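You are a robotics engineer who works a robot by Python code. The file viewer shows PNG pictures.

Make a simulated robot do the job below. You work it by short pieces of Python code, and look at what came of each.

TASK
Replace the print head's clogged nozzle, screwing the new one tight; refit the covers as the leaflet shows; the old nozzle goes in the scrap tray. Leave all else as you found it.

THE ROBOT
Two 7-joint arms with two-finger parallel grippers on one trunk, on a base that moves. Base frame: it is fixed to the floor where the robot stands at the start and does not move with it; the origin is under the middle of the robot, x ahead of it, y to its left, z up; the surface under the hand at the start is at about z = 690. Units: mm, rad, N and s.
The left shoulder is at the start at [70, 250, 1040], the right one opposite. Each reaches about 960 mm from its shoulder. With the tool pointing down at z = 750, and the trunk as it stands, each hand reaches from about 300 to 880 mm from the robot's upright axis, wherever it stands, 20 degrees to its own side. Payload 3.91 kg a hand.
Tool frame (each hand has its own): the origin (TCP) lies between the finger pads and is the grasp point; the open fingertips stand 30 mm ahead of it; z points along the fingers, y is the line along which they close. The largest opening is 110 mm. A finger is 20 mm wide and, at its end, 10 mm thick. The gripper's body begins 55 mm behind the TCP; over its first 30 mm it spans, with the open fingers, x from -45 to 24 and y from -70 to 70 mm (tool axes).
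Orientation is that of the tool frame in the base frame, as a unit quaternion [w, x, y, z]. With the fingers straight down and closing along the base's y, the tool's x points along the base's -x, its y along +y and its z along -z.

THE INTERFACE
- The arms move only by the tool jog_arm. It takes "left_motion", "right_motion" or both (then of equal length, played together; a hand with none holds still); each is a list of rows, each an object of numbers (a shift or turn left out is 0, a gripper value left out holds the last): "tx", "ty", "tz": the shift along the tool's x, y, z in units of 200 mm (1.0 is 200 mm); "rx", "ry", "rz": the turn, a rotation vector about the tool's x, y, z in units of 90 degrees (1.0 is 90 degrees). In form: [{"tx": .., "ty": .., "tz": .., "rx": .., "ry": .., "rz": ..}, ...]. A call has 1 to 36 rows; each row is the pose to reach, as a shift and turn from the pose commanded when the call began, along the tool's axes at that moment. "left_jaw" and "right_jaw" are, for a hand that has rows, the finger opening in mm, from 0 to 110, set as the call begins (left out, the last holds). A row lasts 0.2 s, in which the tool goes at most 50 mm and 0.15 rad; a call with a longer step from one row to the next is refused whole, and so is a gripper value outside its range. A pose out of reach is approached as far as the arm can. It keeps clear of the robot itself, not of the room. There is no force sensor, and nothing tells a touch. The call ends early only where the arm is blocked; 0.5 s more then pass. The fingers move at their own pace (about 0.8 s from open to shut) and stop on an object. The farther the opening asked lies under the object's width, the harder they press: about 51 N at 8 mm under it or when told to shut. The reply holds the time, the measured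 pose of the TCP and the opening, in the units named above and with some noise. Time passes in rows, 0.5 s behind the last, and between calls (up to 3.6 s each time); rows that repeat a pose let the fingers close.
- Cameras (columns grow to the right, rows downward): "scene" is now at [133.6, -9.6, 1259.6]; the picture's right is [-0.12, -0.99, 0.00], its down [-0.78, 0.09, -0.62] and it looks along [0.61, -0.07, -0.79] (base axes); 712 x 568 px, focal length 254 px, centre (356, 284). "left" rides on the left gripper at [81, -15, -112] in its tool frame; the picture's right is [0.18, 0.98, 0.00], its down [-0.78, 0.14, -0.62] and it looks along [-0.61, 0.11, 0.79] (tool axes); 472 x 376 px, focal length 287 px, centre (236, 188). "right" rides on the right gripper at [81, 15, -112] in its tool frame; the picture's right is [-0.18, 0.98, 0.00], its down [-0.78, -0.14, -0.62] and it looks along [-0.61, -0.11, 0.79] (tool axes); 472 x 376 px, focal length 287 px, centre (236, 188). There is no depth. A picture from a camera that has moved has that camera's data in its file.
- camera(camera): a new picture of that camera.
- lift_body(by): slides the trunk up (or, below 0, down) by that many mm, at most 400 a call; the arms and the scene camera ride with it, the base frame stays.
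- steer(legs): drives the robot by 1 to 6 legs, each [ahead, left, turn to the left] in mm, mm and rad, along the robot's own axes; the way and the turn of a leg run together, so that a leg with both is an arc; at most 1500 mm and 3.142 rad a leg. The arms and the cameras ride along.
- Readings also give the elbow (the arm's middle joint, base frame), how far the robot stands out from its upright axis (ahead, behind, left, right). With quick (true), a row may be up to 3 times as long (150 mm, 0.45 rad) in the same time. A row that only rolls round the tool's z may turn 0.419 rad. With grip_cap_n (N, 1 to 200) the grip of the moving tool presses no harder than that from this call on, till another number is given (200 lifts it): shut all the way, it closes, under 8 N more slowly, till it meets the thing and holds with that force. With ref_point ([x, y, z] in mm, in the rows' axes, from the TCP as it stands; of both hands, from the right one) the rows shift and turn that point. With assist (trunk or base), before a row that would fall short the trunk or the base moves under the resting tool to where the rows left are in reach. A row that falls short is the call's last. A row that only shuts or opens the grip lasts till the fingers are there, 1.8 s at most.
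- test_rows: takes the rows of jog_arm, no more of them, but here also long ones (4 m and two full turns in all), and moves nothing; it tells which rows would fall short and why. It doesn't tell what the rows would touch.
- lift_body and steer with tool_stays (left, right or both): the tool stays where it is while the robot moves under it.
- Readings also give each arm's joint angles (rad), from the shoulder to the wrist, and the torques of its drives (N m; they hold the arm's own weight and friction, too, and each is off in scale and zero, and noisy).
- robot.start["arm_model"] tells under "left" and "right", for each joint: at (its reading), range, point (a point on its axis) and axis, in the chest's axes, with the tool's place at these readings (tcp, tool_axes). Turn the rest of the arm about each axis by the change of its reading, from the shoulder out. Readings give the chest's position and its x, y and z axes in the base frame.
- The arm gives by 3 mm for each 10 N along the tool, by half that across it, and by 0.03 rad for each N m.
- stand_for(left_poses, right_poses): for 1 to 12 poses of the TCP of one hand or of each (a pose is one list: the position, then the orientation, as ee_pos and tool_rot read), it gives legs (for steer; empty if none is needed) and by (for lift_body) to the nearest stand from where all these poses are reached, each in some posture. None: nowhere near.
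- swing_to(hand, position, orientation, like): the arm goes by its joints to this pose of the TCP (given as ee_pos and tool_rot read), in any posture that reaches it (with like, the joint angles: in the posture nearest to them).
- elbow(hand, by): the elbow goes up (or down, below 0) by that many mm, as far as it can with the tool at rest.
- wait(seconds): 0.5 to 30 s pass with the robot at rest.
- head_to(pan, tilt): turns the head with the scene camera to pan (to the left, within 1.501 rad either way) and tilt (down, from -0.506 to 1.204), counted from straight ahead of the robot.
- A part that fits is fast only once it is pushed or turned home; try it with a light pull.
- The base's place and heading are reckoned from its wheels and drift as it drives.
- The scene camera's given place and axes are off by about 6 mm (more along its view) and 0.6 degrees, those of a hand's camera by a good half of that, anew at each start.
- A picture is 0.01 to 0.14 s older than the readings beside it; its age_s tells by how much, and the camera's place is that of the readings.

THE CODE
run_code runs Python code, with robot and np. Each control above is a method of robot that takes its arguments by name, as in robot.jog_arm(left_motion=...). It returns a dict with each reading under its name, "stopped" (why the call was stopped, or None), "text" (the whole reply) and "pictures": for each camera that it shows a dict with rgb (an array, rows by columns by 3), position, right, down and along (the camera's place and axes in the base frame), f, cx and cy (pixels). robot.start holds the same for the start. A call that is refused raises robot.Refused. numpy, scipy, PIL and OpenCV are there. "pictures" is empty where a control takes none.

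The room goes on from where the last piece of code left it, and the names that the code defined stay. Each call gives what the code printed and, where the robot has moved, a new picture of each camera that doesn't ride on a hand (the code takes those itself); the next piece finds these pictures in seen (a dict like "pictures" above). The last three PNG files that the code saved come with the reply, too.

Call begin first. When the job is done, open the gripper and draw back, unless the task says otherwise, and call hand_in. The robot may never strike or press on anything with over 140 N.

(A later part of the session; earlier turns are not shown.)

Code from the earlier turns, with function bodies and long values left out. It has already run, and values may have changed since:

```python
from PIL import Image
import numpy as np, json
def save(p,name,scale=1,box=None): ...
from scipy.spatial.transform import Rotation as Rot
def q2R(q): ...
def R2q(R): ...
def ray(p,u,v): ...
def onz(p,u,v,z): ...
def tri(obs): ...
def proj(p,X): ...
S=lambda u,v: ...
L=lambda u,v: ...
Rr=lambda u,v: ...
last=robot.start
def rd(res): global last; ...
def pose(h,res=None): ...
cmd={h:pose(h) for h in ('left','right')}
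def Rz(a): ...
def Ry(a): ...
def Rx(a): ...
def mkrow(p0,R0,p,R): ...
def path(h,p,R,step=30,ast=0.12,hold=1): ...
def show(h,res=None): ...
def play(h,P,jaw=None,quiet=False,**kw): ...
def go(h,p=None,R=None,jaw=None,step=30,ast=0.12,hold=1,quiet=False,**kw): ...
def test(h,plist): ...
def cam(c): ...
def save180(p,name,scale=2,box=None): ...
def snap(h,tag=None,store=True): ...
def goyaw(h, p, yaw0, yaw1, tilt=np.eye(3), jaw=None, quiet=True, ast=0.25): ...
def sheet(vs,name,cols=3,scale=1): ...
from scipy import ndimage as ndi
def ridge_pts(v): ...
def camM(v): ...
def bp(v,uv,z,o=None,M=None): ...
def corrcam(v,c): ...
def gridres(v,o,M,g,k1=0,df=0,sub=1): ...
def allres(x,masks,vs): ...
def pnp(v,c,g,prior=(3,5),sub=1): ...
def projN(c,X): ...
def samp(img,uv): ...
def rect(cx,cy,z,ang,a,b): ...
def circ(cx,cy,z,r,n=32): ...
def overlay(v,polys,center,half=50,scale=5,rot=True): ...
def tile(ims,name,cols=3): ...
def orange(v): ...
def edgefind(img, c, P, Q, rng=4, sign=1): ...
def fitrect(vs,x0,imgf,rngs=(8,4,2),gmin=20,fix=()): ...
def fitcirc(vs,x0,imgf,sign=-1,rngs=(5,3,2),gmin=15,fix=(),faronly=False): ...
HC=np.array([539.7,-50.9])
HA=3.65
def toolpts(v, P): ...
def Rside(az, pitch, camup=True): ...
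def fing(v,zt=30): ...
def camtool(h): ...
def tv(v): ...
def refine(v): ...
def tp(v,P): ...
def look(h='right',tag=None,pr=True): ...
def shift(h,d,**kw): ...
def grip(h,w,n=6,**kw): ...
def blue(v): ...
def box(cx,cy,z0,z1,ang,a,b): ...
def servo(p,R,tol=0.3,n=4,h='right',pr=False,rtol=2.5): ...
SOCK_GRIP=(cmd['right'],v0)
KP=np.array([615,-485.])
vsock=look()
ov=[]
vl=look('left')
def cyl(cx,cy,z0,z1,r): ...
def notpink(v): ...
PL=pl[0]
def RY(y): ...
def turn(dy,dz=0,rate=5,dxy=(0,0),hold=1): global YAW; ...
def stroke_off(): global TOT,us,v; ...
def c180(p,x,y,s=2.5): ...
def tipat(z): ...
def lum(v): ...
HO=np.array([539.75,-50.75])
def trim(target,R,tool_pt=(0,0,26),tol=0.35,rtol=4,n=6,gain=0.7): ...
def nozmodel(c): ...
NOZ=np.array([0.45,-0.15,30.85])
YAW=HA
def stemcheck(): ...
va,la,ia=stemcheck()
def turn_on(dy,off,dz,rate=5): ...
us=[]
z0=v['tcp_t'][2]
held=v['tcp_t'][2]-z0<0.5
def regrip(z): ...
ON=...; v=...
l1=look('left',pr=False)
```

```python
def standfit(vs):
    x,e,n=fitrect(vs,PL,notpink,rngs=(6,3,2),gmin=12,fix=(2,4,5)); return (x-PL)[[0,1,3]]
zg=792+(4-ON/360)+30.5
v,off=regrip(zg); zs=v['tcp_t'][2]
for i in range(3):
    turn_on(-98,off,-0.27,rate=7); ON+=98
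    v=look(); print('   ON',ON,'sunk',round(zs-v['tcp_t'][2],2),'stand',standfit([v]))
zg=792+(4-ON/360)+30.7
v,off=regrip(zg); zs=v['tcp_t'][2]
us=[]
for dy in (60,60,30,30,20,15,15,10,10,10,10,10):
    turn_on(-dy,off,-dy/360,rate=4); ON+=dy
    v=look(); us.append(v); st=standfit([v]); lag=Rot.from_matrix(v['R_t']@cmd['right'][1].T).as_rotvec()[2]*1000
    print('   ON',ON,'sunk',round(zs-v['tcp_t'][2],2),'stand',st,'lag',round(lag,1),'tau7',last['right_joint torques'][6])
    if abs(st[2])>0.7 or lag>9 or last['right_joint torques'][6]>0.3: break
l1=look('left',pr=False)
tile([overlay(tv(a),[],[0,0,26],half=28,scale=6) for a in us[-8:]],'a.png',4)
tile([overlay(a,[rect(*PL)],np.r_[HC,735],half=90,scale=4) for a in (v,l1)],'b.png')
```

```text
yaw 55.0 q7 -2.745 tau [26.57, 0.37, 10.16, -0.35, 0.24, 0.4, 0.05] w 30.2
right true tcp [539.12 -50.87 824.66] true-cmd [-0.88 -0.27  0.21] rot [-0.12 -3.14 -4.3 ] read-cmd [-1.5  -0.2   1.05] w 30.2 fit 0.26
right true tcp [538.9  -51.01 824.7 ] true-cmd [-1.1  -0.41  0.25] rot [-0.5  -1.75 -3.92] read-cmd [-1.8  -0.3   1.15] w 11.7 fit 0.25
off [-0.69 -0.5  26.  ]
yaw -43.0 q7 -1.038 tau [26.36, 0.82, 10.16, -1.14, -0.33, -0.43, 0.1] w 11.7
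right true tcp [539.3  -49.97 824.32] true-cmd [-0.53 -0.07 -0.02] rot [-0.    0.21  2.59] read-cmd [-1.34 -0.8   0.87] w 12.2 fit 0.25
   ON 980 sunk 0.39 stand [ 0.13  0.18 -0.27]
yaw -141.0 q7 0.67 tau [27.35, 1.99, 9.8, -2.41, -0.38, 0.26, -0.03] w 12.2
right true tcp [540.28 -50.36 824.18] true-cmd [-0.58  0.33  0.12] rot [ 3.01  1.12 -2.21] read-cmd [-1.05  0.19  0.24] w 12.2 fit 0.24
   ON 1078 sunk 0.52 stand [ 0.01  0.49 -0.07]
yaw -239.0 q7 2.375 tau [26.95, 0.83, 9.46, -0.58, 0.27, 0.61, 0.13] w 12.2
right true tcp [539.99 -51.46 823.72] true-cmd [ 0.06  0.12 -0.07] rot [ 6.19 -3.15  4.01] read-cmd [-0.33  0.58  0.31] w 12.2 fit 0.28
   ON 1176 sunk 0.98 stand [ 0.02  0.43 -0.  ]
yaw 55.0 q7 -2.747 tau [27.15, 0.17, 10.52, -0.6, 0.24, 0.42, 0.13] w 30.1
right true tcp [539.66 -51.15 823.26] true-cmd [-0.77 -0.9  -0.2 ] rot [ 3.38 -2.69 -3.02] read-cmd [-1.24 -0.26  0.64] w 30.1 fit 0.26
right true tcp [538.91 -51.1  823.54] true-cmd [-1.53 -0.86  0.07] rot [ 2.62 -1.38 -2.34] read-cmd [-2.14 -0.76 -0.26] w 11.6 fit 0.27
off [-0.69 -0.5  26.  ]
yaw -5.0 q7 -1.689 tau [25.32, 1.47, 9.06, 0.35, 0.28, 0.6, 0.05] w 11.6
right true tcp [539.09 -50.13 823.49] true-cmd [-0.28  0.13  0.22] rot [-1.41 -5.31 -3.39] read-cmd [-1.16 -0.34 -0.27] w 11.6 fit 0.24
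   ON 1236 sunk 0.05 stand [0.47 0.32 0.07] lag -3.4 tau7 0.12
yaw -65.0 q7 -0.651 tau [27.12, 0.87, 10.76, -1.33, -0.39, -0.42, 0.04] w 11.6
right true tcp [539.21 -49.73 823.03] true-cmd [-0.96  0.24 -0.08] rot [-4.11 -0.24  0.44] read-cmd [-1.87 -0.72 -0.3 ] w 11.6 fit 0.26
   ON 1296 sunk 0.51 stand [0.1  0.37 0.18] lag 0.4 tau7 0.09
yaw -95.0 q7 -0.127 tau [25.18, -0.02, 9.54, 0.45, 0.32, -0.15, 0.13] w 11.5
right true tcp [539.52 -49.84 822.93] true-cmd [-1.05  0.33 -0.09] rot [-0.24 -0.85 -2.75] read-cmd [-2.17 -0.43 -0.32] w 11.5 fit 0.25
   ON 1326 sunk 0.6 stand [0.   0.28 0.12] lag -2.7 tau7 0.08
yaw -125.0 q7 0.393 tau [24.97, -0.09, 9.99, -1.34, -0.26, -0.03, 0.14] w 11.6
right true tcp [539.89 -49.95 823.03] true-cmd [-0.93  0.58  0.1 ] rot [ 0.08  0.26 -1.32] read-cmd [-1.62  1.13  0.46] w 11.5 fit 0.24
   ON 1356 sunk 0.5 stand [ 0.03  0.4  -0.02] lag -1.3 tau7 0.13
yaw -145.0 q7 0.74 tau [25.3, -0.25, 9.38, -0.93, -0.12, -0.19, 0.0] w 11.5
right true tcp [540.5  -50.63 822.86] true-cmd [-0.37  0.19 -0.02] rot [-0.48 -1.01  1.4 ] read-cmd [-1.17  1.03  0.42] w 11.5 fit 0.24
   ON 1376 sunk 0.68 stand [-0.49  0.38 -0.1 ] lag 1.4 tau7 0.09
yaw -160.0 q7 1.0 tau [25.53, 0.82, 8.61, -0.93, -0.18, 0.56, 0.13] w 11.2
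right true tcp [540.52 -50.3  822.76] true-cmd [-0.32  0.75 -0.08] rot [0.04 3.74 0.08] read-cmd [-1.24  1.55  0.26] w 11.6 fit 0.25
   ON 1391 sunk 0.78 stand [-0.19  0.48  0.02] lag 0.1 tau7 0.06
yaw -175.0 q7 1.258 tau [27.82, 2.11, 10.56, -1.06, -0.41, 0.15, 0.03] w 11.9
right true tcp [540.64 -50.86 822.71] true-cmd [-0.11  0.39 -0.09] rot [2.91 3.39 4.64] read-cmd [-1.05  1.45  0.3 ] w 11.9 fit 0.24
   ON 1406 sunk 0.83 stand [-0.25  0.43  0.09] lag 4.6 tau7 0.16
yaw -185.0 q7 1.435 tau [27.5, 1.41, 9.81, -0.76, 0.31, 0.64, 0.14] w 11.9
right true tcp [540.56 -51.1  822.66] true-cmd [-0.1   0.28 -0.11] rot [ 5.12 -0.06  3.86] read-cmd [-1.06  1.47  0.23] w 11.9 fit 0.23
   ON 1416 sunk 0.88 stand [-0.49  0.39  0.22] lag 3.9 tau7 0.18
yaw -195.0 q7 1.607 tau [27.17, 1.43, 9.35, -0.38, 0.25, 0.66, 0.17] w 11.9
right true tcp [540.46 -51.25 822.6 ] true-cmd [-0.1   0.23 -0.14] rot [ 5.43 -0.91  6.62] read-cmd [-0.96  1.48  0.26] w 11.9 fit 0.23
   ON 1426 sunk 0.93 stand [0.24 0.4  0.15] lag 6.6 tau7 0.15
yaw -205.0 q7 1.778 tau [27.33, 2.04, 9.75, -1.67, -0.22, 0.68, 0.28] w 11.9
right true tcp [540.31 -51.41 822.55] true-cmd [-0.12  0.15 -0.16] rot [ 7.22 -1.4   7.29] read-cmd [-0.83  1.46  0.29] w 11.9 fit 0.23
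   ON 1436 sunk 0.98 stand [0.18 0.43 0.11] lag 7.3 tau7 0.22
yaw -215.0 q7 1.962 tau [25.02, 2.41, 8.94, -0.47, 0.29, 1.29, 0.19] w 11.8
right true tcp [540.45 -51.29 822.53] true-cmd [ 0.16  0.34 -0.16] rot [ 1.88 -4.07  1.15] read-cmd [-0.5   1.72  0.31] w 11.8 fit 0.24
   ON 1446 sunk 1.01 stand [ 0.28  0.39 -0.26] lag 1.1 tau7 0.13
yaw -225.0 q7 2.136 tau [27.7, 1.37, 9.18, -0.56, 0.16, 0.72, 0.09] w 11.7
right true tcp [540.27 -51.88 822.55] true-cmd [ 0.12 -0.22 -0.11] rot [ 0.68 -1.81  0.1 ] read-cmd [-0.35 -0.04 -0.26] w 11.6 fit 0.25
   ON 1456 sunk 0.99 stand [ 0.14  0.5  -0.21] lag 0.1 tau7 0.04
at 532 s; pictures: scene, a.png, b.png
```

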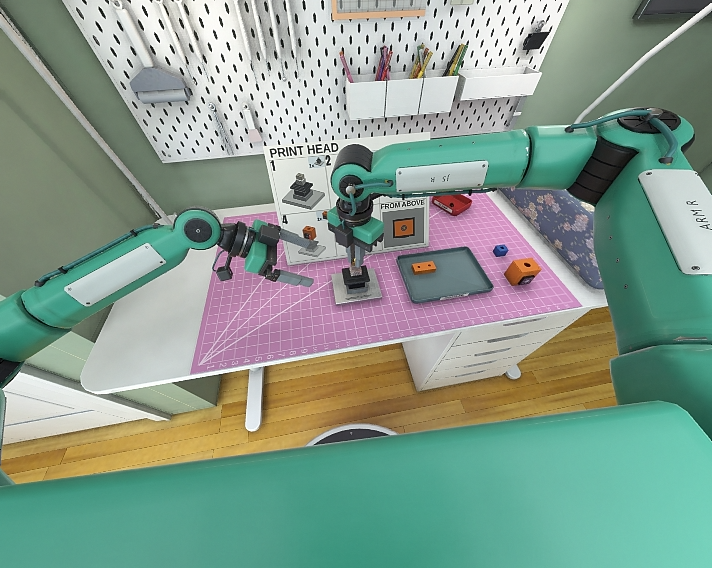

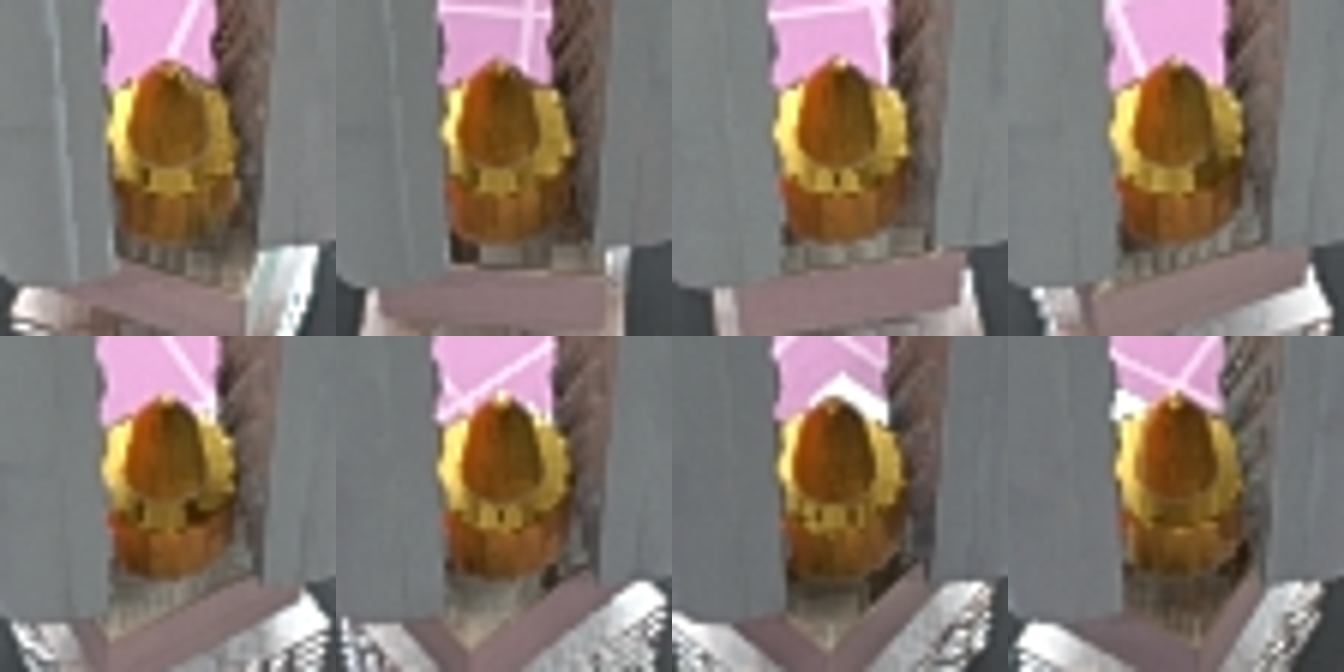

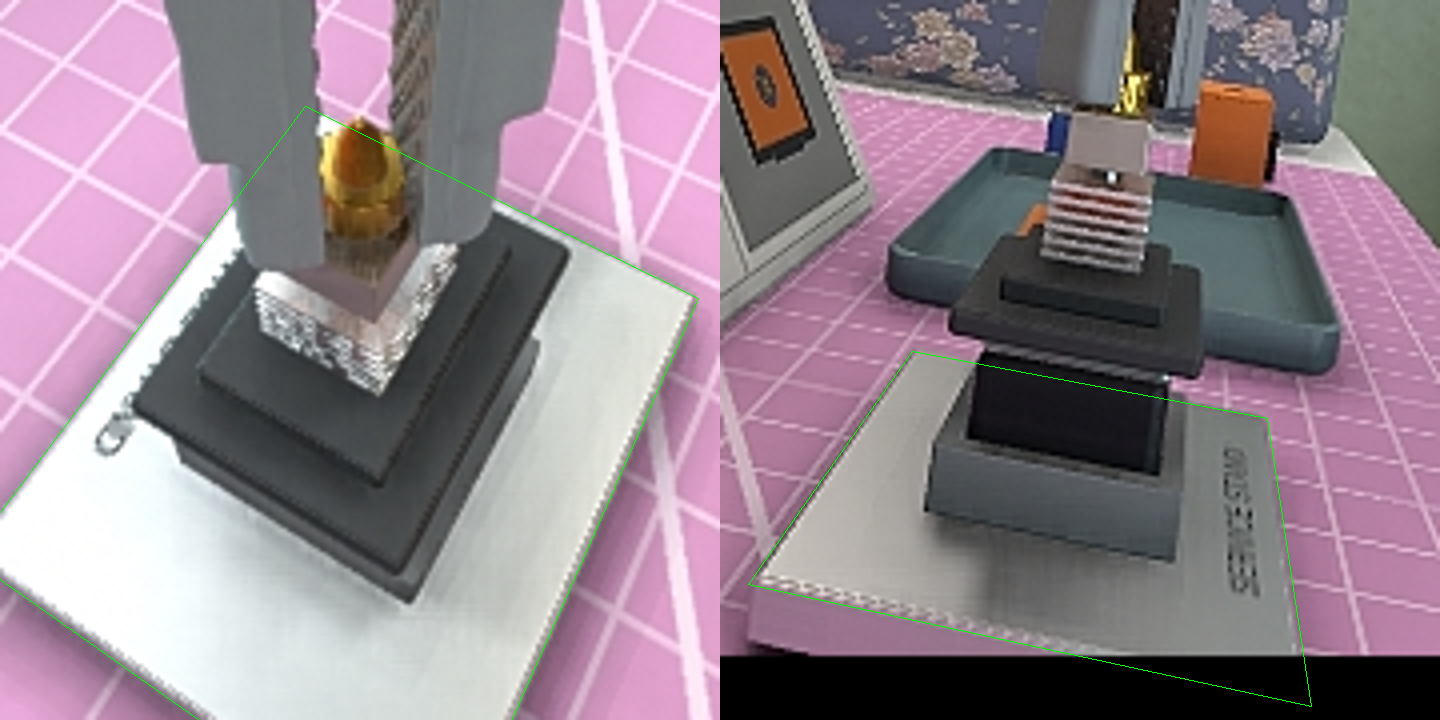

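```python
def unwrap(v,cx,cy,zt,world=True,r=6.5):
    # side surface of collar as seen, over angle (facing the camera) and height
    c=v['c']; a0=np.arctan2(c['position'][1]-cy,c['position'][0]-cx)
    A=a0+np.radians(np.arange(-70,70.1,0.5)); Z=np.arange(zt+2,zt-9,-0.1)
    P=np.stack(np.broadcast_arrays(cx+r*np.cos(A)[None,:],cy+r*np.sin(A)[None,:],Z[:,None]),-1)
    uv=projN(c,P.reshape(-1,3)).reshape(len(Z),len(A),2)
    im=np.asarray(v['rgb']).astype(float)
    return np.stack([ndi.map_coordinates(im[...,k],[uv[...,1]-.5,uv[...,0]-.5],order=3) for k in range(3)],-1).clip(0,255),np.degrees(a0)
tile([overlay(tv(a),[],[0,0,26],half=17,scale=11) for a in us[-8:]],'a.png',4)
ims=[]
for a in us[-8:]:
    u,a0=unwrap(a,539.75,-50.6,801); u=(u-u.mean())*2.2+128
    ims.append(Image.fromarray(u.clip(0,255).astype(np.uint8)).resize((843,110)))
tile(ims,'b.png',1)
```

```text
at 532 s; pictures: a.png, b.png
```

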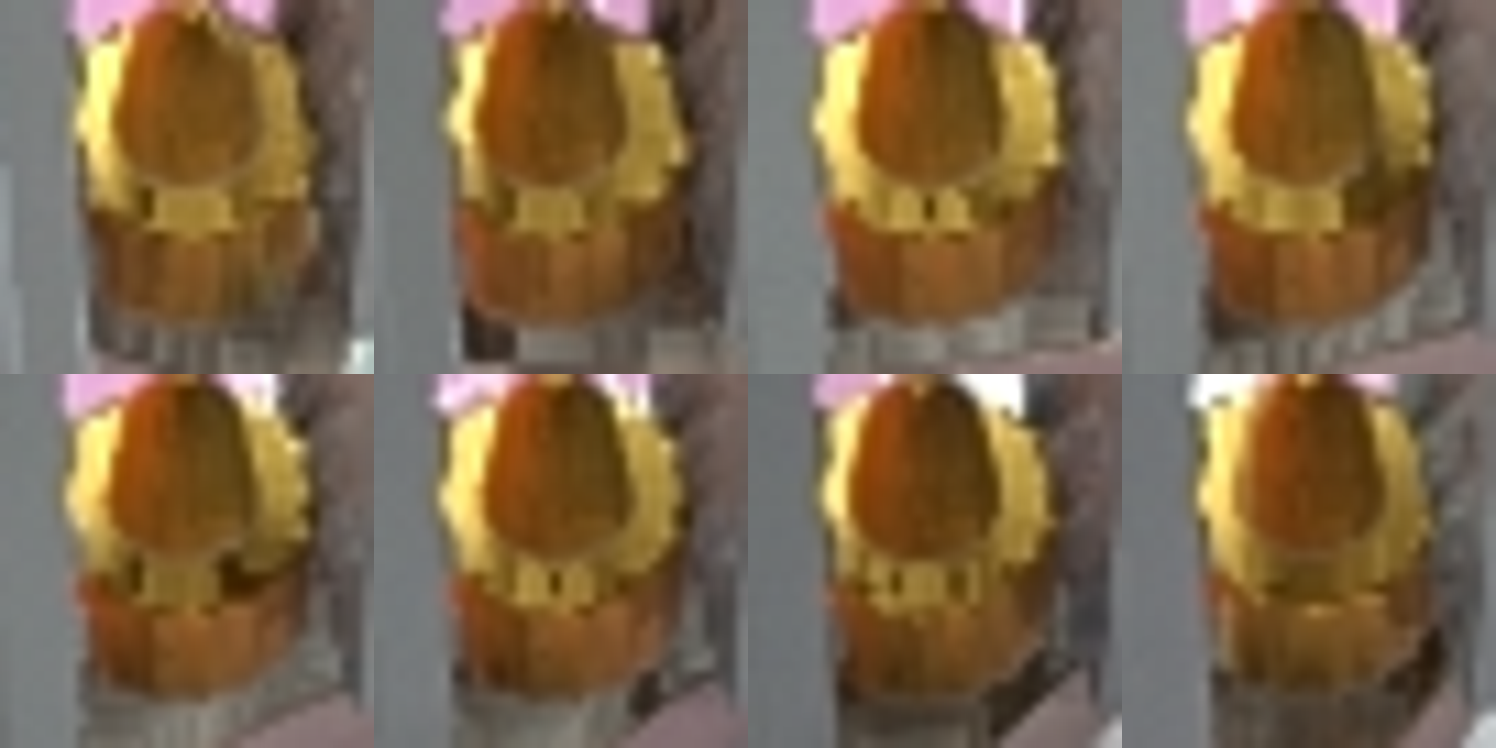

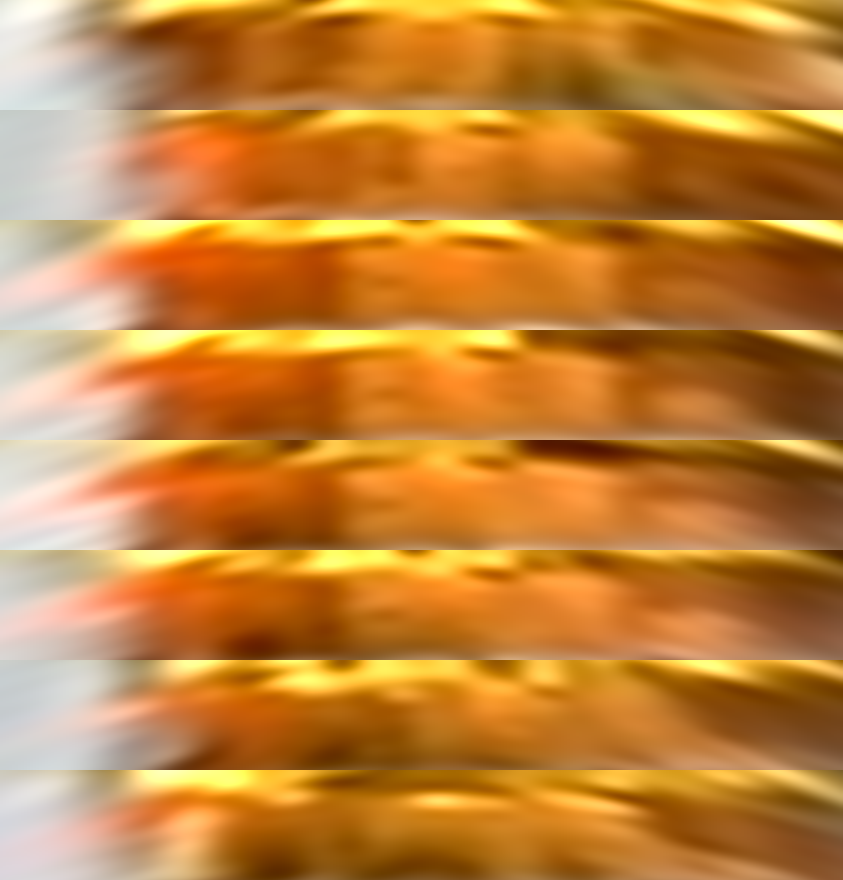

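```python
def freeview(y=10):
    grip('right',36,n=4,quiet=True)
    go('right',[540.2,-50.5,823.0],None,quiet=True)
    if abs(y-YAW)>0.1: turn(y-YAW,rate=14)
    v=look(); l=look('left',pr=False); print('stand',standfit([v]))
    return v,l
A,lA=freeview()
grip('right',0,quiet=True); v=look()
go('right',[*(v['tcp_t'][:2]+[0.3,0]),v['tcp_t'][2]-0.1],None,quiet=True)
us=[look(pr=False)]
for i in range(10):
    turn(-3,rate=3)
    v=look(pr=False); us.append(v); st=standfit([v]); lag=Rot.from_matrix(v['R_t']@cmd['right'][1].T).as_rotvec()[2]*1000
    print('      stand',st,'lag',round(lag,1),'tau7',last['right_joint torques'][6],'w',v['w'])
    if abs(st[2])>1.5: break
B,lB=freeview()
tile([overlay(a,[],np.r_[HO,799],half=20,scale=12) for a in (A,B,lA,lB)],'a.png',2)
tile([overlay(tv(a),[],[0,0,26],half=17,scale=8) for a in us],'b.png',4)
```

```text
yaw 10.0 q7 -1.963 tau [26.65, 0.28, 10.9, -0.45, 0.22, 0.33, 0.11] w 36.4
right true tcp [540.39 -50.12 822.76] true-cmd [ 0.19  0.38 -0.24] rot [-1.12  1.75 -0.62] read-cmd [-0.8 -0.5  0.5] w 36.4 fit 0.24
stand [ 2.41  0.44 -0.11]
right true tcp [540.17 -50.42 822.88] true-cmd [-0.03  0.08 -0.12] rot [-2.34  2.31 -0.7 ] read-cmd [-0.9 -0.8  0.7] w 12.0 fit 0.23
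yaw 7.0 q7 -1.916 tau [27.68, 0.16, 10.89, -1.03, -0.16, -0.19, 0.27] w 12.1
      stand [ 0.33  0.34 -0.13] lag 3.3 tau7 0.29 w 12.0
yaw 4.0 q7 -1.866 tau [25.48, -0.38, 9.6, -0.03, 0.42, -0.29, 0.31] w 12.1
      stand [ 0.41  0.33 -0.12] lag 6.5 tau7 0.24 w 11.5
yaw 1.0 q7 -1.813 tau [26.12, -0.12, 9.92, 0.33, 0.51, -0.34, 0.35] w 11.6
      stand [ 0.9   0.33 -0.07] lag 5.0 tau7 0.34 w 11.6
yaw -2.0 q7 -1.766 tau [26.99, -0.66, 11.38, 0.53, 0.33, -0.62, 0.32] w 11.7
      stand [ 0.48  0.29 -0.04] lag 11.3 tau7 0.31 w 11.6
yaw -5.0 q7 -1.71 tau [26.16, -1.2, 10.62, -0.12, 0.28, -0.67, 0.22] w 11.7
      stand [ 0.31  0.3  -0.05] lag 6.3 tau7 0.31 w 12.0
yaw -8.0 q7 -1.651 tau [26.19, -1.63, 10.7, 0.68, 0.75, -0.75, 0.21] w 12.0
      stand [ 0.28  0.32 -0.09] lag 3.3 tau7 0.16 w 11.9
yaw -11.0 q7 -1.599 tau [26.48, -0.06, 10.64, -0.08, 0.38, -0.6, 0.13] w 12.0
      stand [-0.09  0.25 -0.12] lag 0.2 tau7 0.04 w 11.9
yaw -14.0 q7 -1.552 tau [26.71, -1.4, 10.37, -0.43, 0.19, -0.25, 0.12] w 11.9
      stand [ 0.01  0.25 -0.08] lag 5.6 tau7 0.03 w 11.0
yaw -17.0 q7 -1.501 tau [27.16, 0.18, 10.02, -0.53, 0.33, -0.16, 0.14] w 11.9
      stand [ 0.12  0.32 -0.07] lag 7.1 tau7 0.12 w 12.0
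yaw -20.0 q7 -1.442 tau [27.72, 0.62, 11.36, 0.12, 0.22, -0.14, 0.17] w 12.0
      stand [ 0.1   0.28 -0.17] lag 5.3 tau7 0.25 w 11.9
yaw 10.0 q7 -1.963 tau [26.52, 1.5, 10.5, 0.19, 0.18, 0.27, 0.15] w 36.1
right true tcp [539.55 -49.86 822.3 ] true-cmd [-0.65  0.64 -0.7 ] rot [-1.98  0.41  2.17] read-cmd [-2.   0.8 -0.3] w 36.1 fit 0.24
stand [ 2.57  0.52 -0.19]
at 557 s; pictures: scene, a.png, b.png
```

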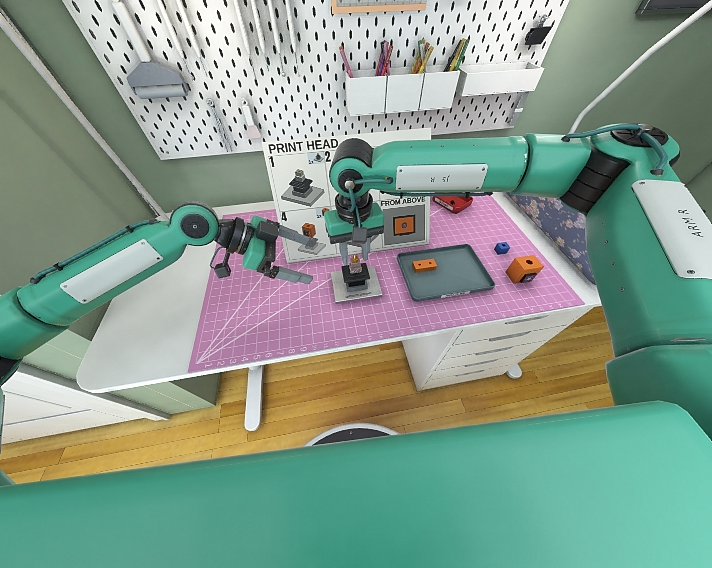

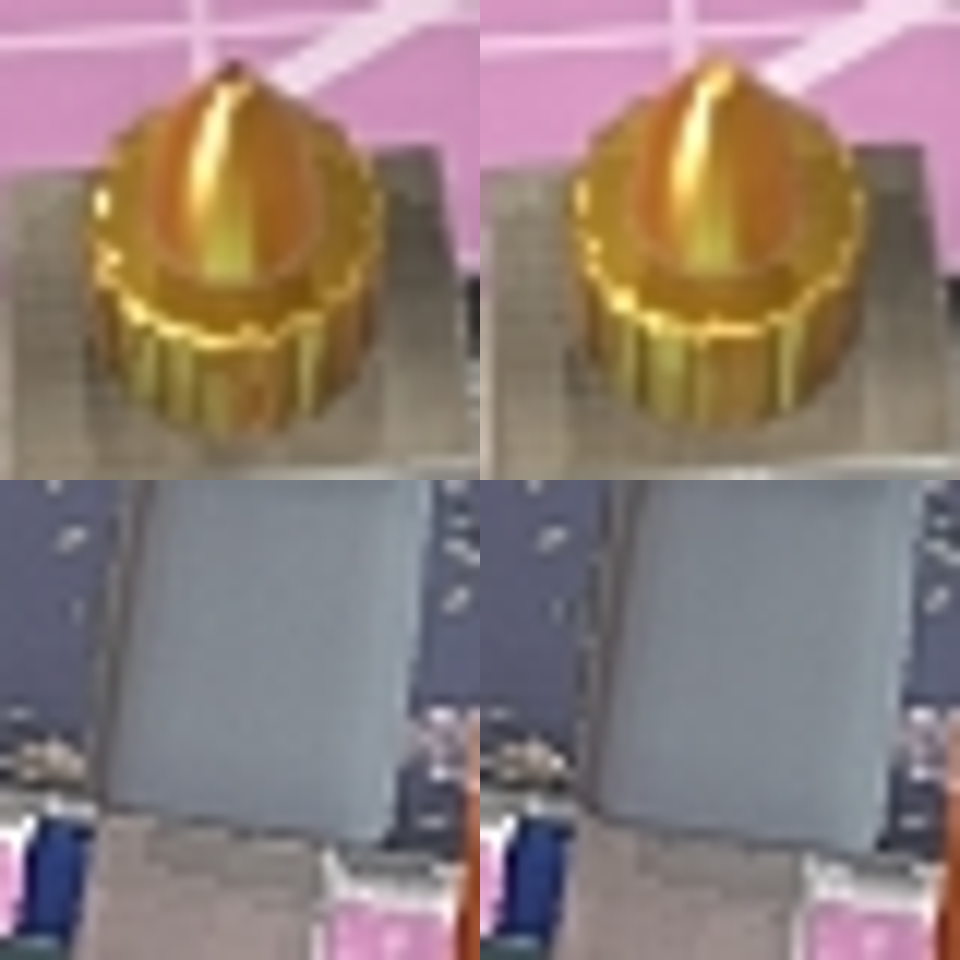

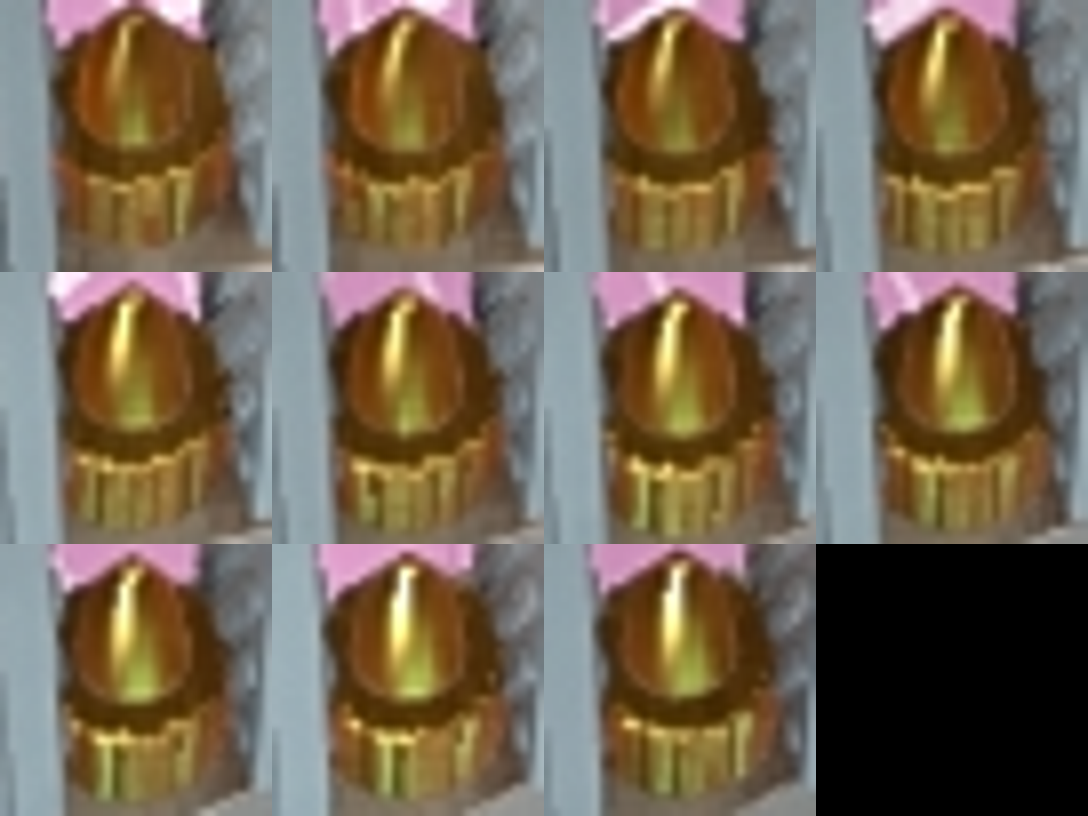

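```python
def unwrapW(v,cx,cy,zt,A,r=6.6):
    c=v['c']; Z=np.arange(zt+1,zt-8,-0.15)
    P=np.stack(np.broadcast_arrays(cx+r*np.cos(A)[None,:],cy+r*np.sin(A)[None,:],Z[:,None]),-1)
    uv=projN(c,P.reshape(-1,3)).reshape(len(Z),len(A),2)
    im=np.asarray(v['rgb']).astype(float)
    return np.stack([ndi.map_coordinates(im[...,k],[uv[...,1]-.5,uv[...,0]-.5],order=3) for k in range(3)],-1).clip(0,255)
An=np.radians(np.arange(100,230,0.25))
ims=[Image.fromarray(((unwrapW(a,539.8,-50.6,801,An)-110)*1.6+128).clip(0,255).astype(np.uint8)).resize((1040,60)) for a in [A]+us+[B]]
tile(ims,'a.png',1)
go('right',[*HO,845],None,step=8,quiet=True)
fv=[look()]; l=look('left',pr=False)
turn(-70,rate=12); fv.append(look())
turn(-70,rate=12); fv.append(look())
turn(-70,rate=12); fv.append(look())
turn(HA-YAW,rate=14)
print('stand',standfit(fv))
tile([overlay(a,[rect(*HO,792,HA,9,11)]+cyl(*HO,792.3,801.3,6.8),np.r_[HO,797],half=22,scale=12) for a in (ov[0],fv[0],vl,l)],'b.png',2)
```

```text
right true tcp [539.03 -50.58 845.45] true-cmd [-0.72  0.17  0.45] rot [-1.81  0.76  1.62] read-cmd [-1.45 -0.25  1.7 ] w 36.1 fit 0.23
yaw -60.0 q7 -0.747 tau [27.21, 1.36, 9.63, -1.42, 0.02, 0.18, -0.01] w 36.1
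right true tcp [539.43 -50.18 844.77] true-cmd [-0.32  0.57 -0.23] rot [-2.57 -0.39  2.87] read-cmd [-0.55  0.45  0.9 ] w 36.1 fit 0.25
yaw -130.0 q7 0.471 tau [26.3, 0.96, 10.63, -1.11, 0.01, 0.22, -0.05] w 36.1
right true tcp [539.29 -50.73 844.63] true-cmd [-0.46  0.02 -0.37] rot [ 4.21 -1.71 -1.16] read-cmd [-1.15  0.35  0.6 ] w 36.1 fit 0.23
yaw -200.0 q7 1.681 tau [26.66, 0.4, 9.6, -1.81, 0.21, 0.44, 0.09] w 36.1
right true tcp [539.62 -51.02 844.81] true-cmd [-0.13 -0.27 -0.19] rot [3.15 1.07 1.08] read-cmd [-0.95  0.75  0.8 ] w 36.1 fit 0.22
yaw 3.7 q7 -1.855 tau [26.86, -0.14, 9.97, -1.23, 0.15, 0.37, 0.07] w 36.1
stand [ 0.14  0.39 -0.1 ]
at 569 s; pictures: scene, a.png, b.png
```

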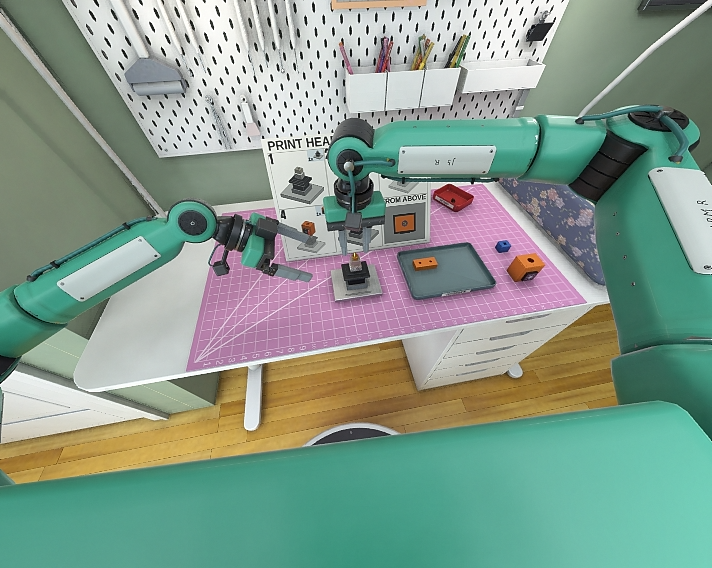

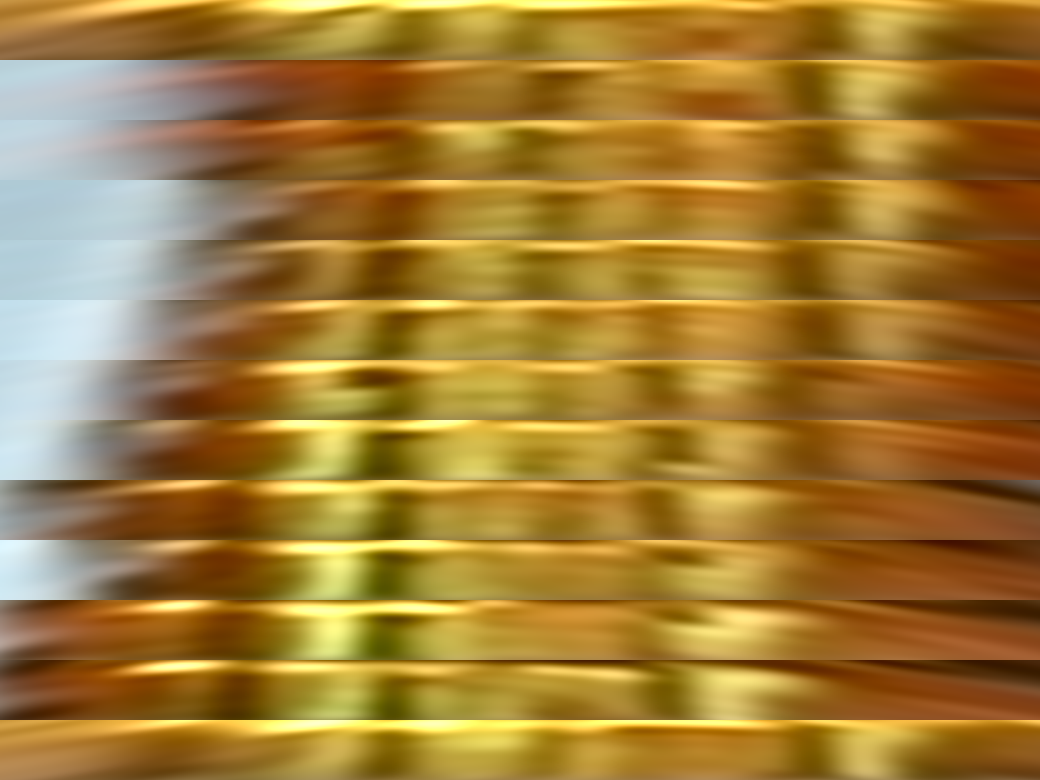

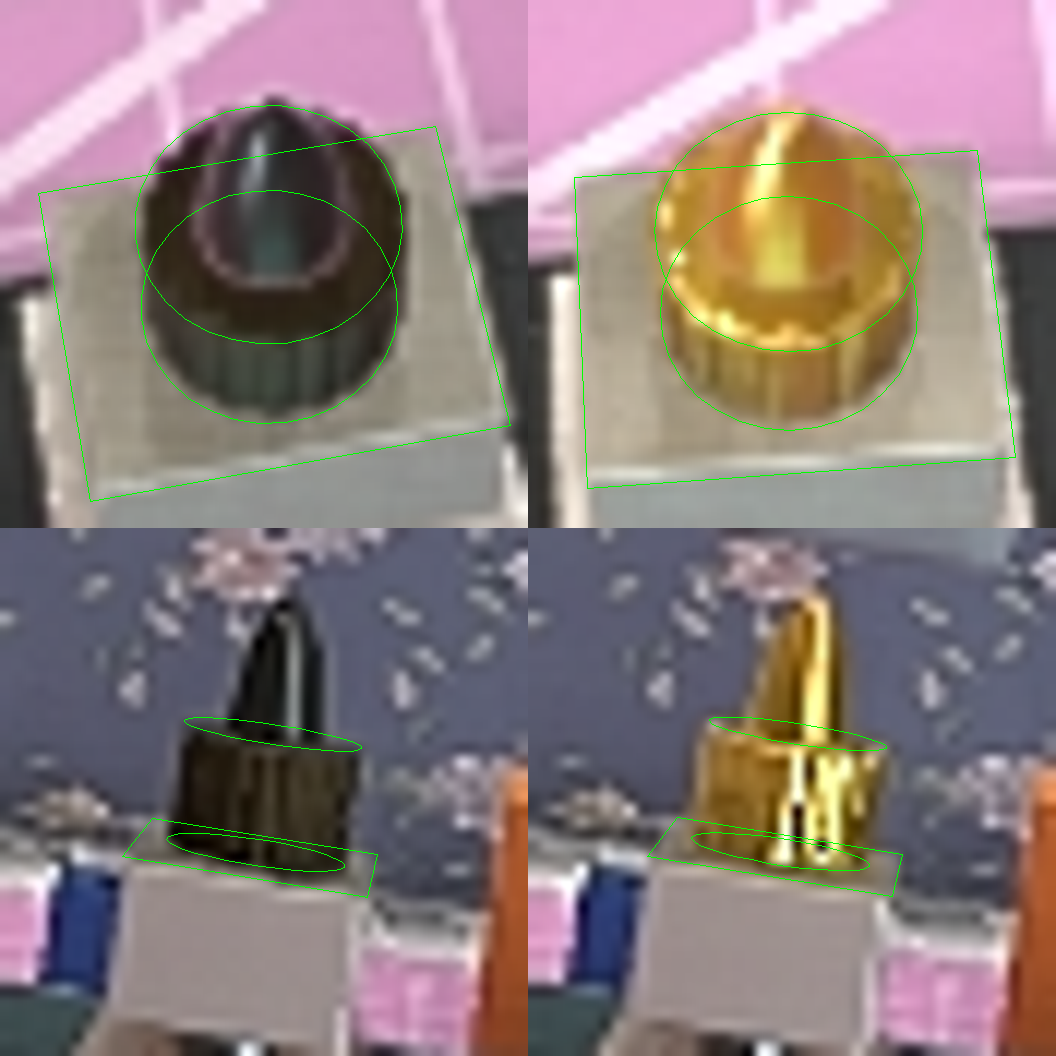

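```python
HN=np.array([539.8,-50.55]); RH=RY(HA)
print(last['chest position'])
go('right',[*HO,875],RH,quiet=True)
go('right',[*KP,875],RH,quiet=True,jaw=45)
go('right',[*KP,765],RH,step=25,quiet=True); v=look()
sk2=fitrect([vsock,v],[614.3,-483.5,717.6,HA,12.2,13.95],blue,rngs=(5,3,2),fix=(2,4,5)); print(sk2)
SK=sk2[0]
go('right',[SK[0]+0.5,SK[1]-0.7,727],RY(SK[3]),step=8,quiet=True)
v=trim([SK[0],SK[1],725.9-20],RY(SK[3]),tool_pt=(0,0,20),tol=0.5,n=3)
overlay(v,box(SK[0],SK[1],717.6,694.3,SK[3],12,13.9),np.r_[SK[:2],706],half=55,scale=7).save('a.png')
```

```text
[3.9, -1.0, 1000.6]
right true tcp [ 612.25 -484.33  763.25] true-cmd [-2.75  0.67 -1.75] rot [ 1.81  3.75 -0.61] read-cmd [-1.2 -0.1 -1.8] w 45.0 fit 0.22
(array([ 614.74, -483.5 ,  717.6 ,    3.31,   12.2 ,   13.95]), np.float64(0.1340854409965525), 63)
  trim 0 [-1.67 -0.06  0.24] [ 1.59  3.37 -0.  ]
  trim 1 [ 0.24  0.32 -0.05] [ 1.49  3.52 -0.  ]
at 579 s; pictures: scene, a.png
```

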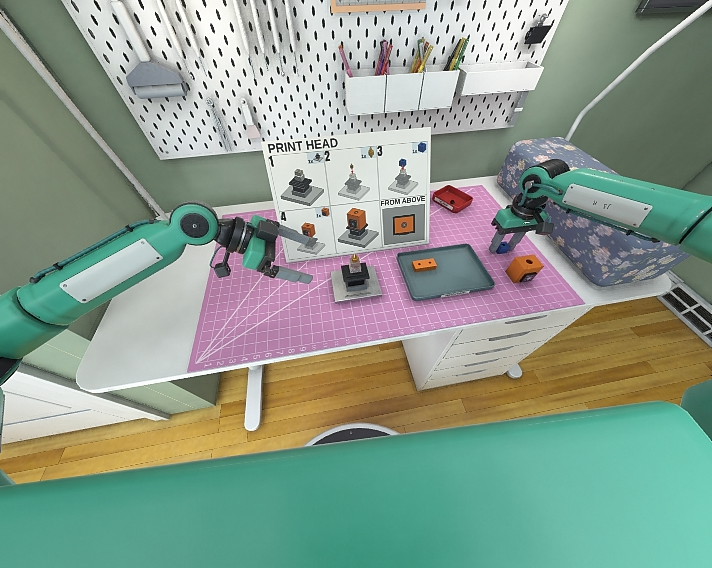

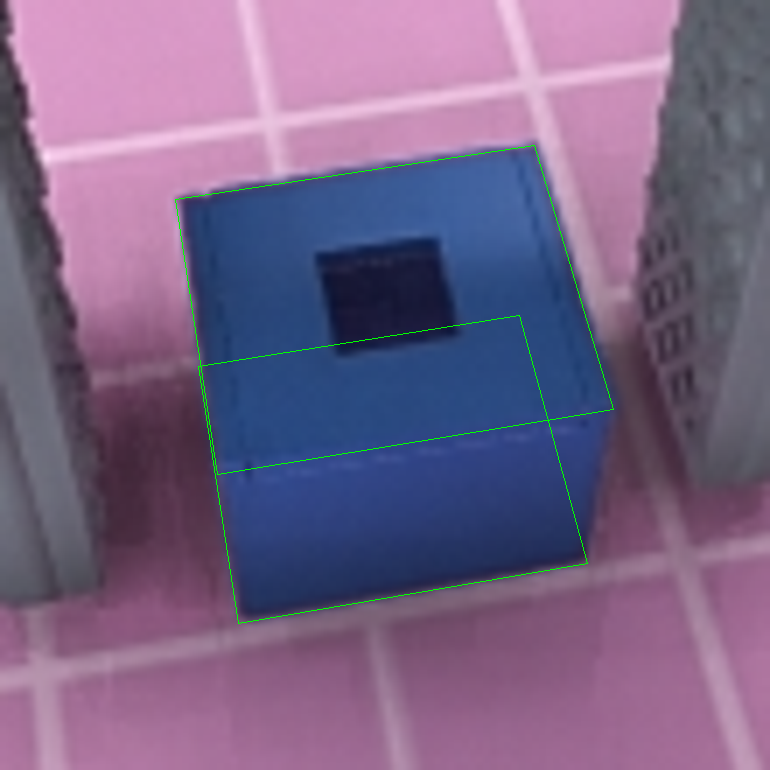

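```python
grip('right',0,grip_cap_n=30,n=7); v1=look()
shift('right',[0,0,20],step=5,quiet=True)
go('right',[*KP,875],RH,quiet=True)
go('right',[*HN,875],RH,quiet=True)
go('right',[*HN,850],RH,step=10,quiet=True); v2=look(); l=look('left',pr=False)
v0=SOCK_GRIP[1]
S0=v0['R_t'].T@(np.array([539.73,-50.97,781])-v0['tcp_t']); S1=v1['R_t'].T@(np.r_[SK[:2],694.3]-v1['tcp_t']); print('sock bottom in tool: then',S0,'now',S1)
def sockm(c): return [rect(c[0],c[1],c[2],0,11.9,13.9),rect(c[0],c[1],c[2]-23.3,0,11.9,13.9),rect(c[0],c[1],c[2]-23.3,0,4.5,4.5)]
tile([overlay(tv(a),sockm(S0),[0,0,18],half=42,scale=7) for a in (v0,v2)],'a.png')
overlay(l,[tp(v2,P) for P in sockm(S1)[:2]]+[rect(*HN,792,HA,9,11)],np.r_[HN,808],half=40,scale=9).save('b.png')
```

```text
right pos [ 617.2 -483.4  726.9] err [ 0.83  0.8  -0.1 ] rerr(mrad) [ 4.11 -1.86 -1.76] w 26.9 stop None 
   q [1.508, 1.103, -1.707, 1.475, -1.58, 1.37, -2.824] tau [22.11, 2.52, 9.58, 0.39, 0.11, 0.41, 0.08]
right true tcp [ 615.05 -483.82  726.23] true-cmd [-1.32  0.38 -0.77] rot [ 2.84  1.96 -1.24] read-cmd [-0.17  0.9  -0.1 ] w 26.9 fit 0.27
right true tcp [540.21 -50.06 849.45] true-cmd [ 0.41  0.49 -0.55] rot [ 1.62 -1.64  0.84] read-cmd [ 0.2   1.35 -0.6 ] w 26.9 fit 0.22
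sock bottom in tool: then [-0.61  0.37 31.76] now [ 0.3   0.24 31.93]
at 591 s; pictures: scene, a.png, b.png
```

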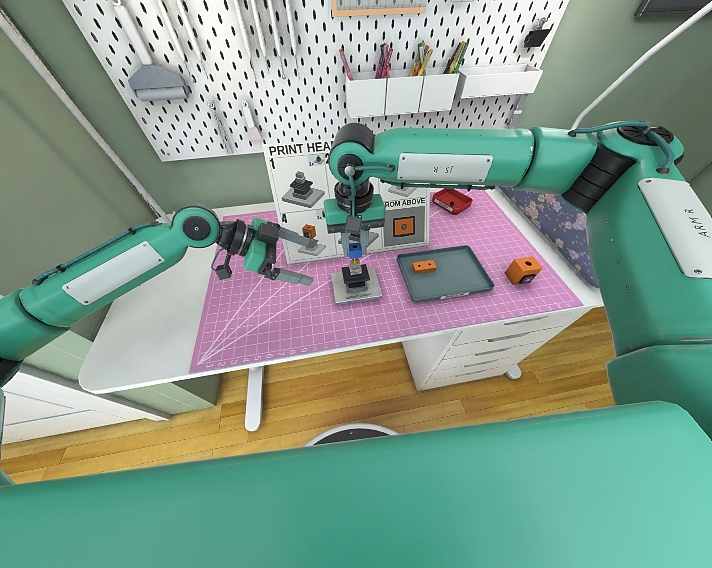

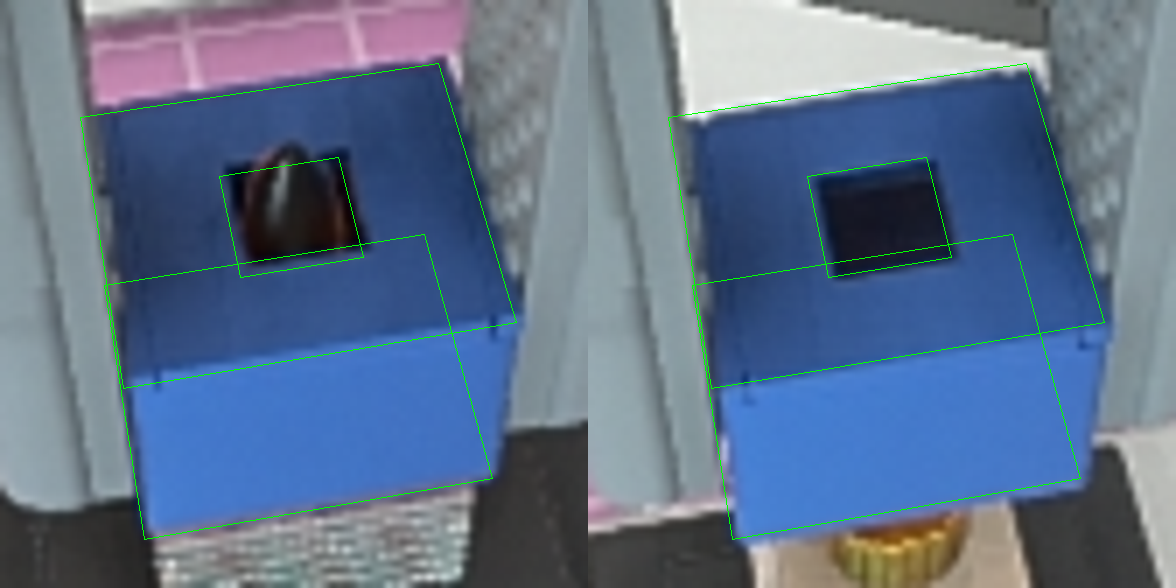

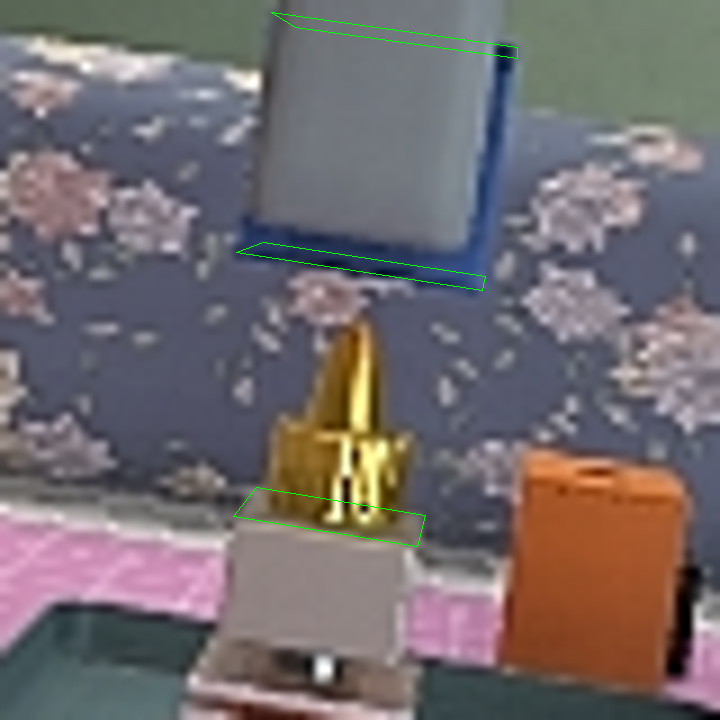

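```python
S=np.array([0.35,-0.15,31.9])
shift('right',[-0.1,-0.3,-23],step=4,quiet=True)
v=trim([*HN,794.5],RH,tool_pt=S,tol=0.4,n=3,gain=0.6)
for i in range(9):
    shift('right',[0,0,-1.7],step=0.9,quiet=True); v=look(pr=False); b=tp(v,[S])[0]
    print('   bottom',b,'dz',round(v['tcp_t'][2]-cmd['right'][0][2],2),last['right_joint torques'][:3])
    if v['tcp_t'][2]-cmd['right'][0][2]>0.9: break
l=look('left',pr=False)
tile([overlay(a,box(*HN,804.3,781,HA,11.8,13.8),np.r_[HC,790],half=50,scale=6) for a in (l,v)],'a.png',2)
```

```text
trim 0 [-1.18 -0.49  0.33] [ 1.4  -1.69 -0.  ]
  trim 1 [-0.28  0.01  0.51] [ 1.52 -1.92 -0.  ]
  trim 2 [ 0.5  -0.53  0.59] [ 1.53 -1.78 -0.  ]
  trim 3 [ 0.36  0.08 -0.3 ] [ 1.62 -1.99 -0.  ]
   bottom [540.03 -49.85 793.3 ] dz 0.76 [26.79, 1.01, 10.27]
   bottom [539.72 -50.39 791.12] dz 0.29 [27.39, 0.72, 10.4]
   bottom [539.42 -50.2  788.93] dz -0.21 [26.6, 0.19, 10.47]
   bottom [539.34 -50.16 787.18] dz -0.26 [25.93, -0.28, 10.18]
   bottom [539.86 -50.07 785.96] dz 0.22 [26.02, -0.33, 9.92]
   bottom [539.6  -50.15 783.99] dz -0.05 [26.3, 0.21, 10.32]
   bottom [540.1  -50.35 782.18] dz -0.15 [26.84, 1.75, 9.94]
   bottom [539.89 -50.35 780.9 ] dz 0.26 [26.2, 0.25, 9.82]
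   bottom [539.89 -50.34 780.89] dz 1.96 [24.77, -0.03, 9.24]
at 607 s; pictures: scene, a.png
```

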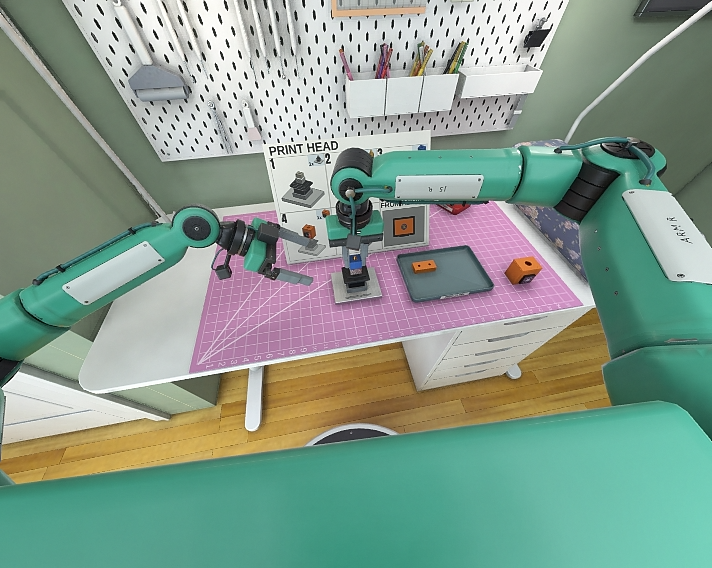

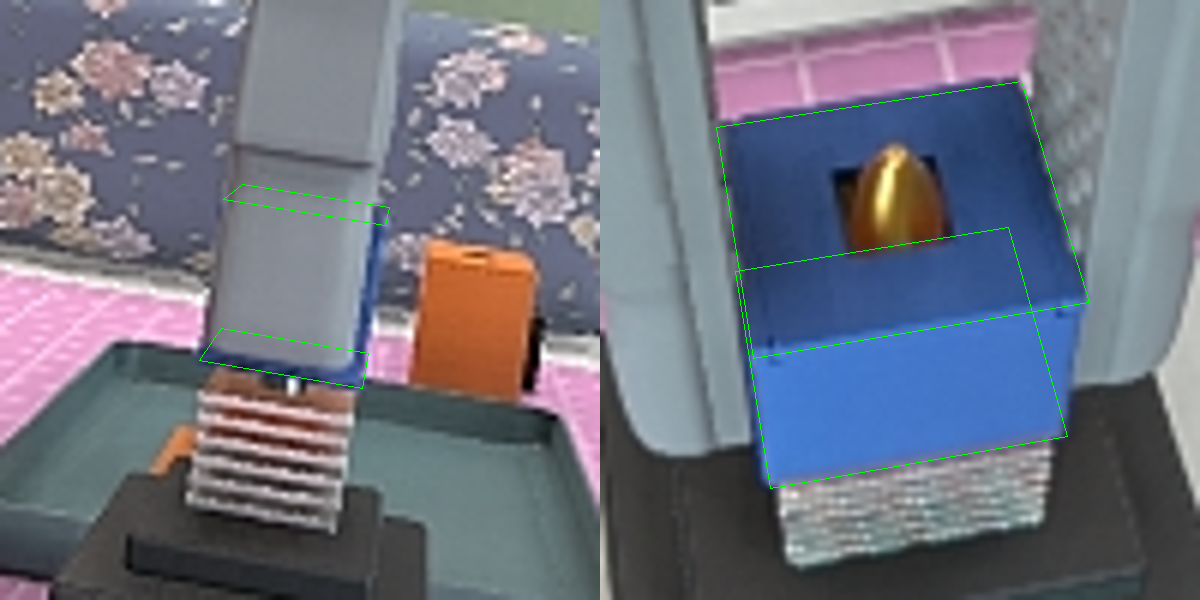

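```python
def probe(dz,S,step=0.7):
    shift('right',[0,0,dz],step=step,quiet=True); v=look(pr=False); b=tp(v,[S])[0]
    print('   bottom',b,'dz',round(v['tcp_t'][2]-cmd['right'][0][2],2),last['right_joint torques'][:3],'w',v['w']); return v
v=probe(-1.5,S); v=probe(-1.2,S)
v=probe(4.3,S,1.0); v=probe(0.7,S); v=probe(0.5,S); v=probe(0.5,S)
```

```text
bottom [539.87 -50.37 780.86] dz 3.43 [23.14, -0.45, 7.14] w 26.9
   bottom [539.88 -50.36 780.85] dz 4.61 [22.04, -0.22, 6.86] w 26.9
   bottom [539.71 -50.59 781.36] dz 0.82 [25.9, -0.32, 10.34] w 26.9
   bottom [539.71 -50.58 781.35] dz 0.12 [26.28, 0.09, 10.32] w 26.9
   bottom [539.71 -50.58 781.36] dz -0.37 [26.65, -0.38, 10.44] w 26.9
   bottom [539.71 -50.57 781.35] dz -0.89 [25.89, 0.09, 10.58] w 26.9
at 615 s; pictures: scene
```

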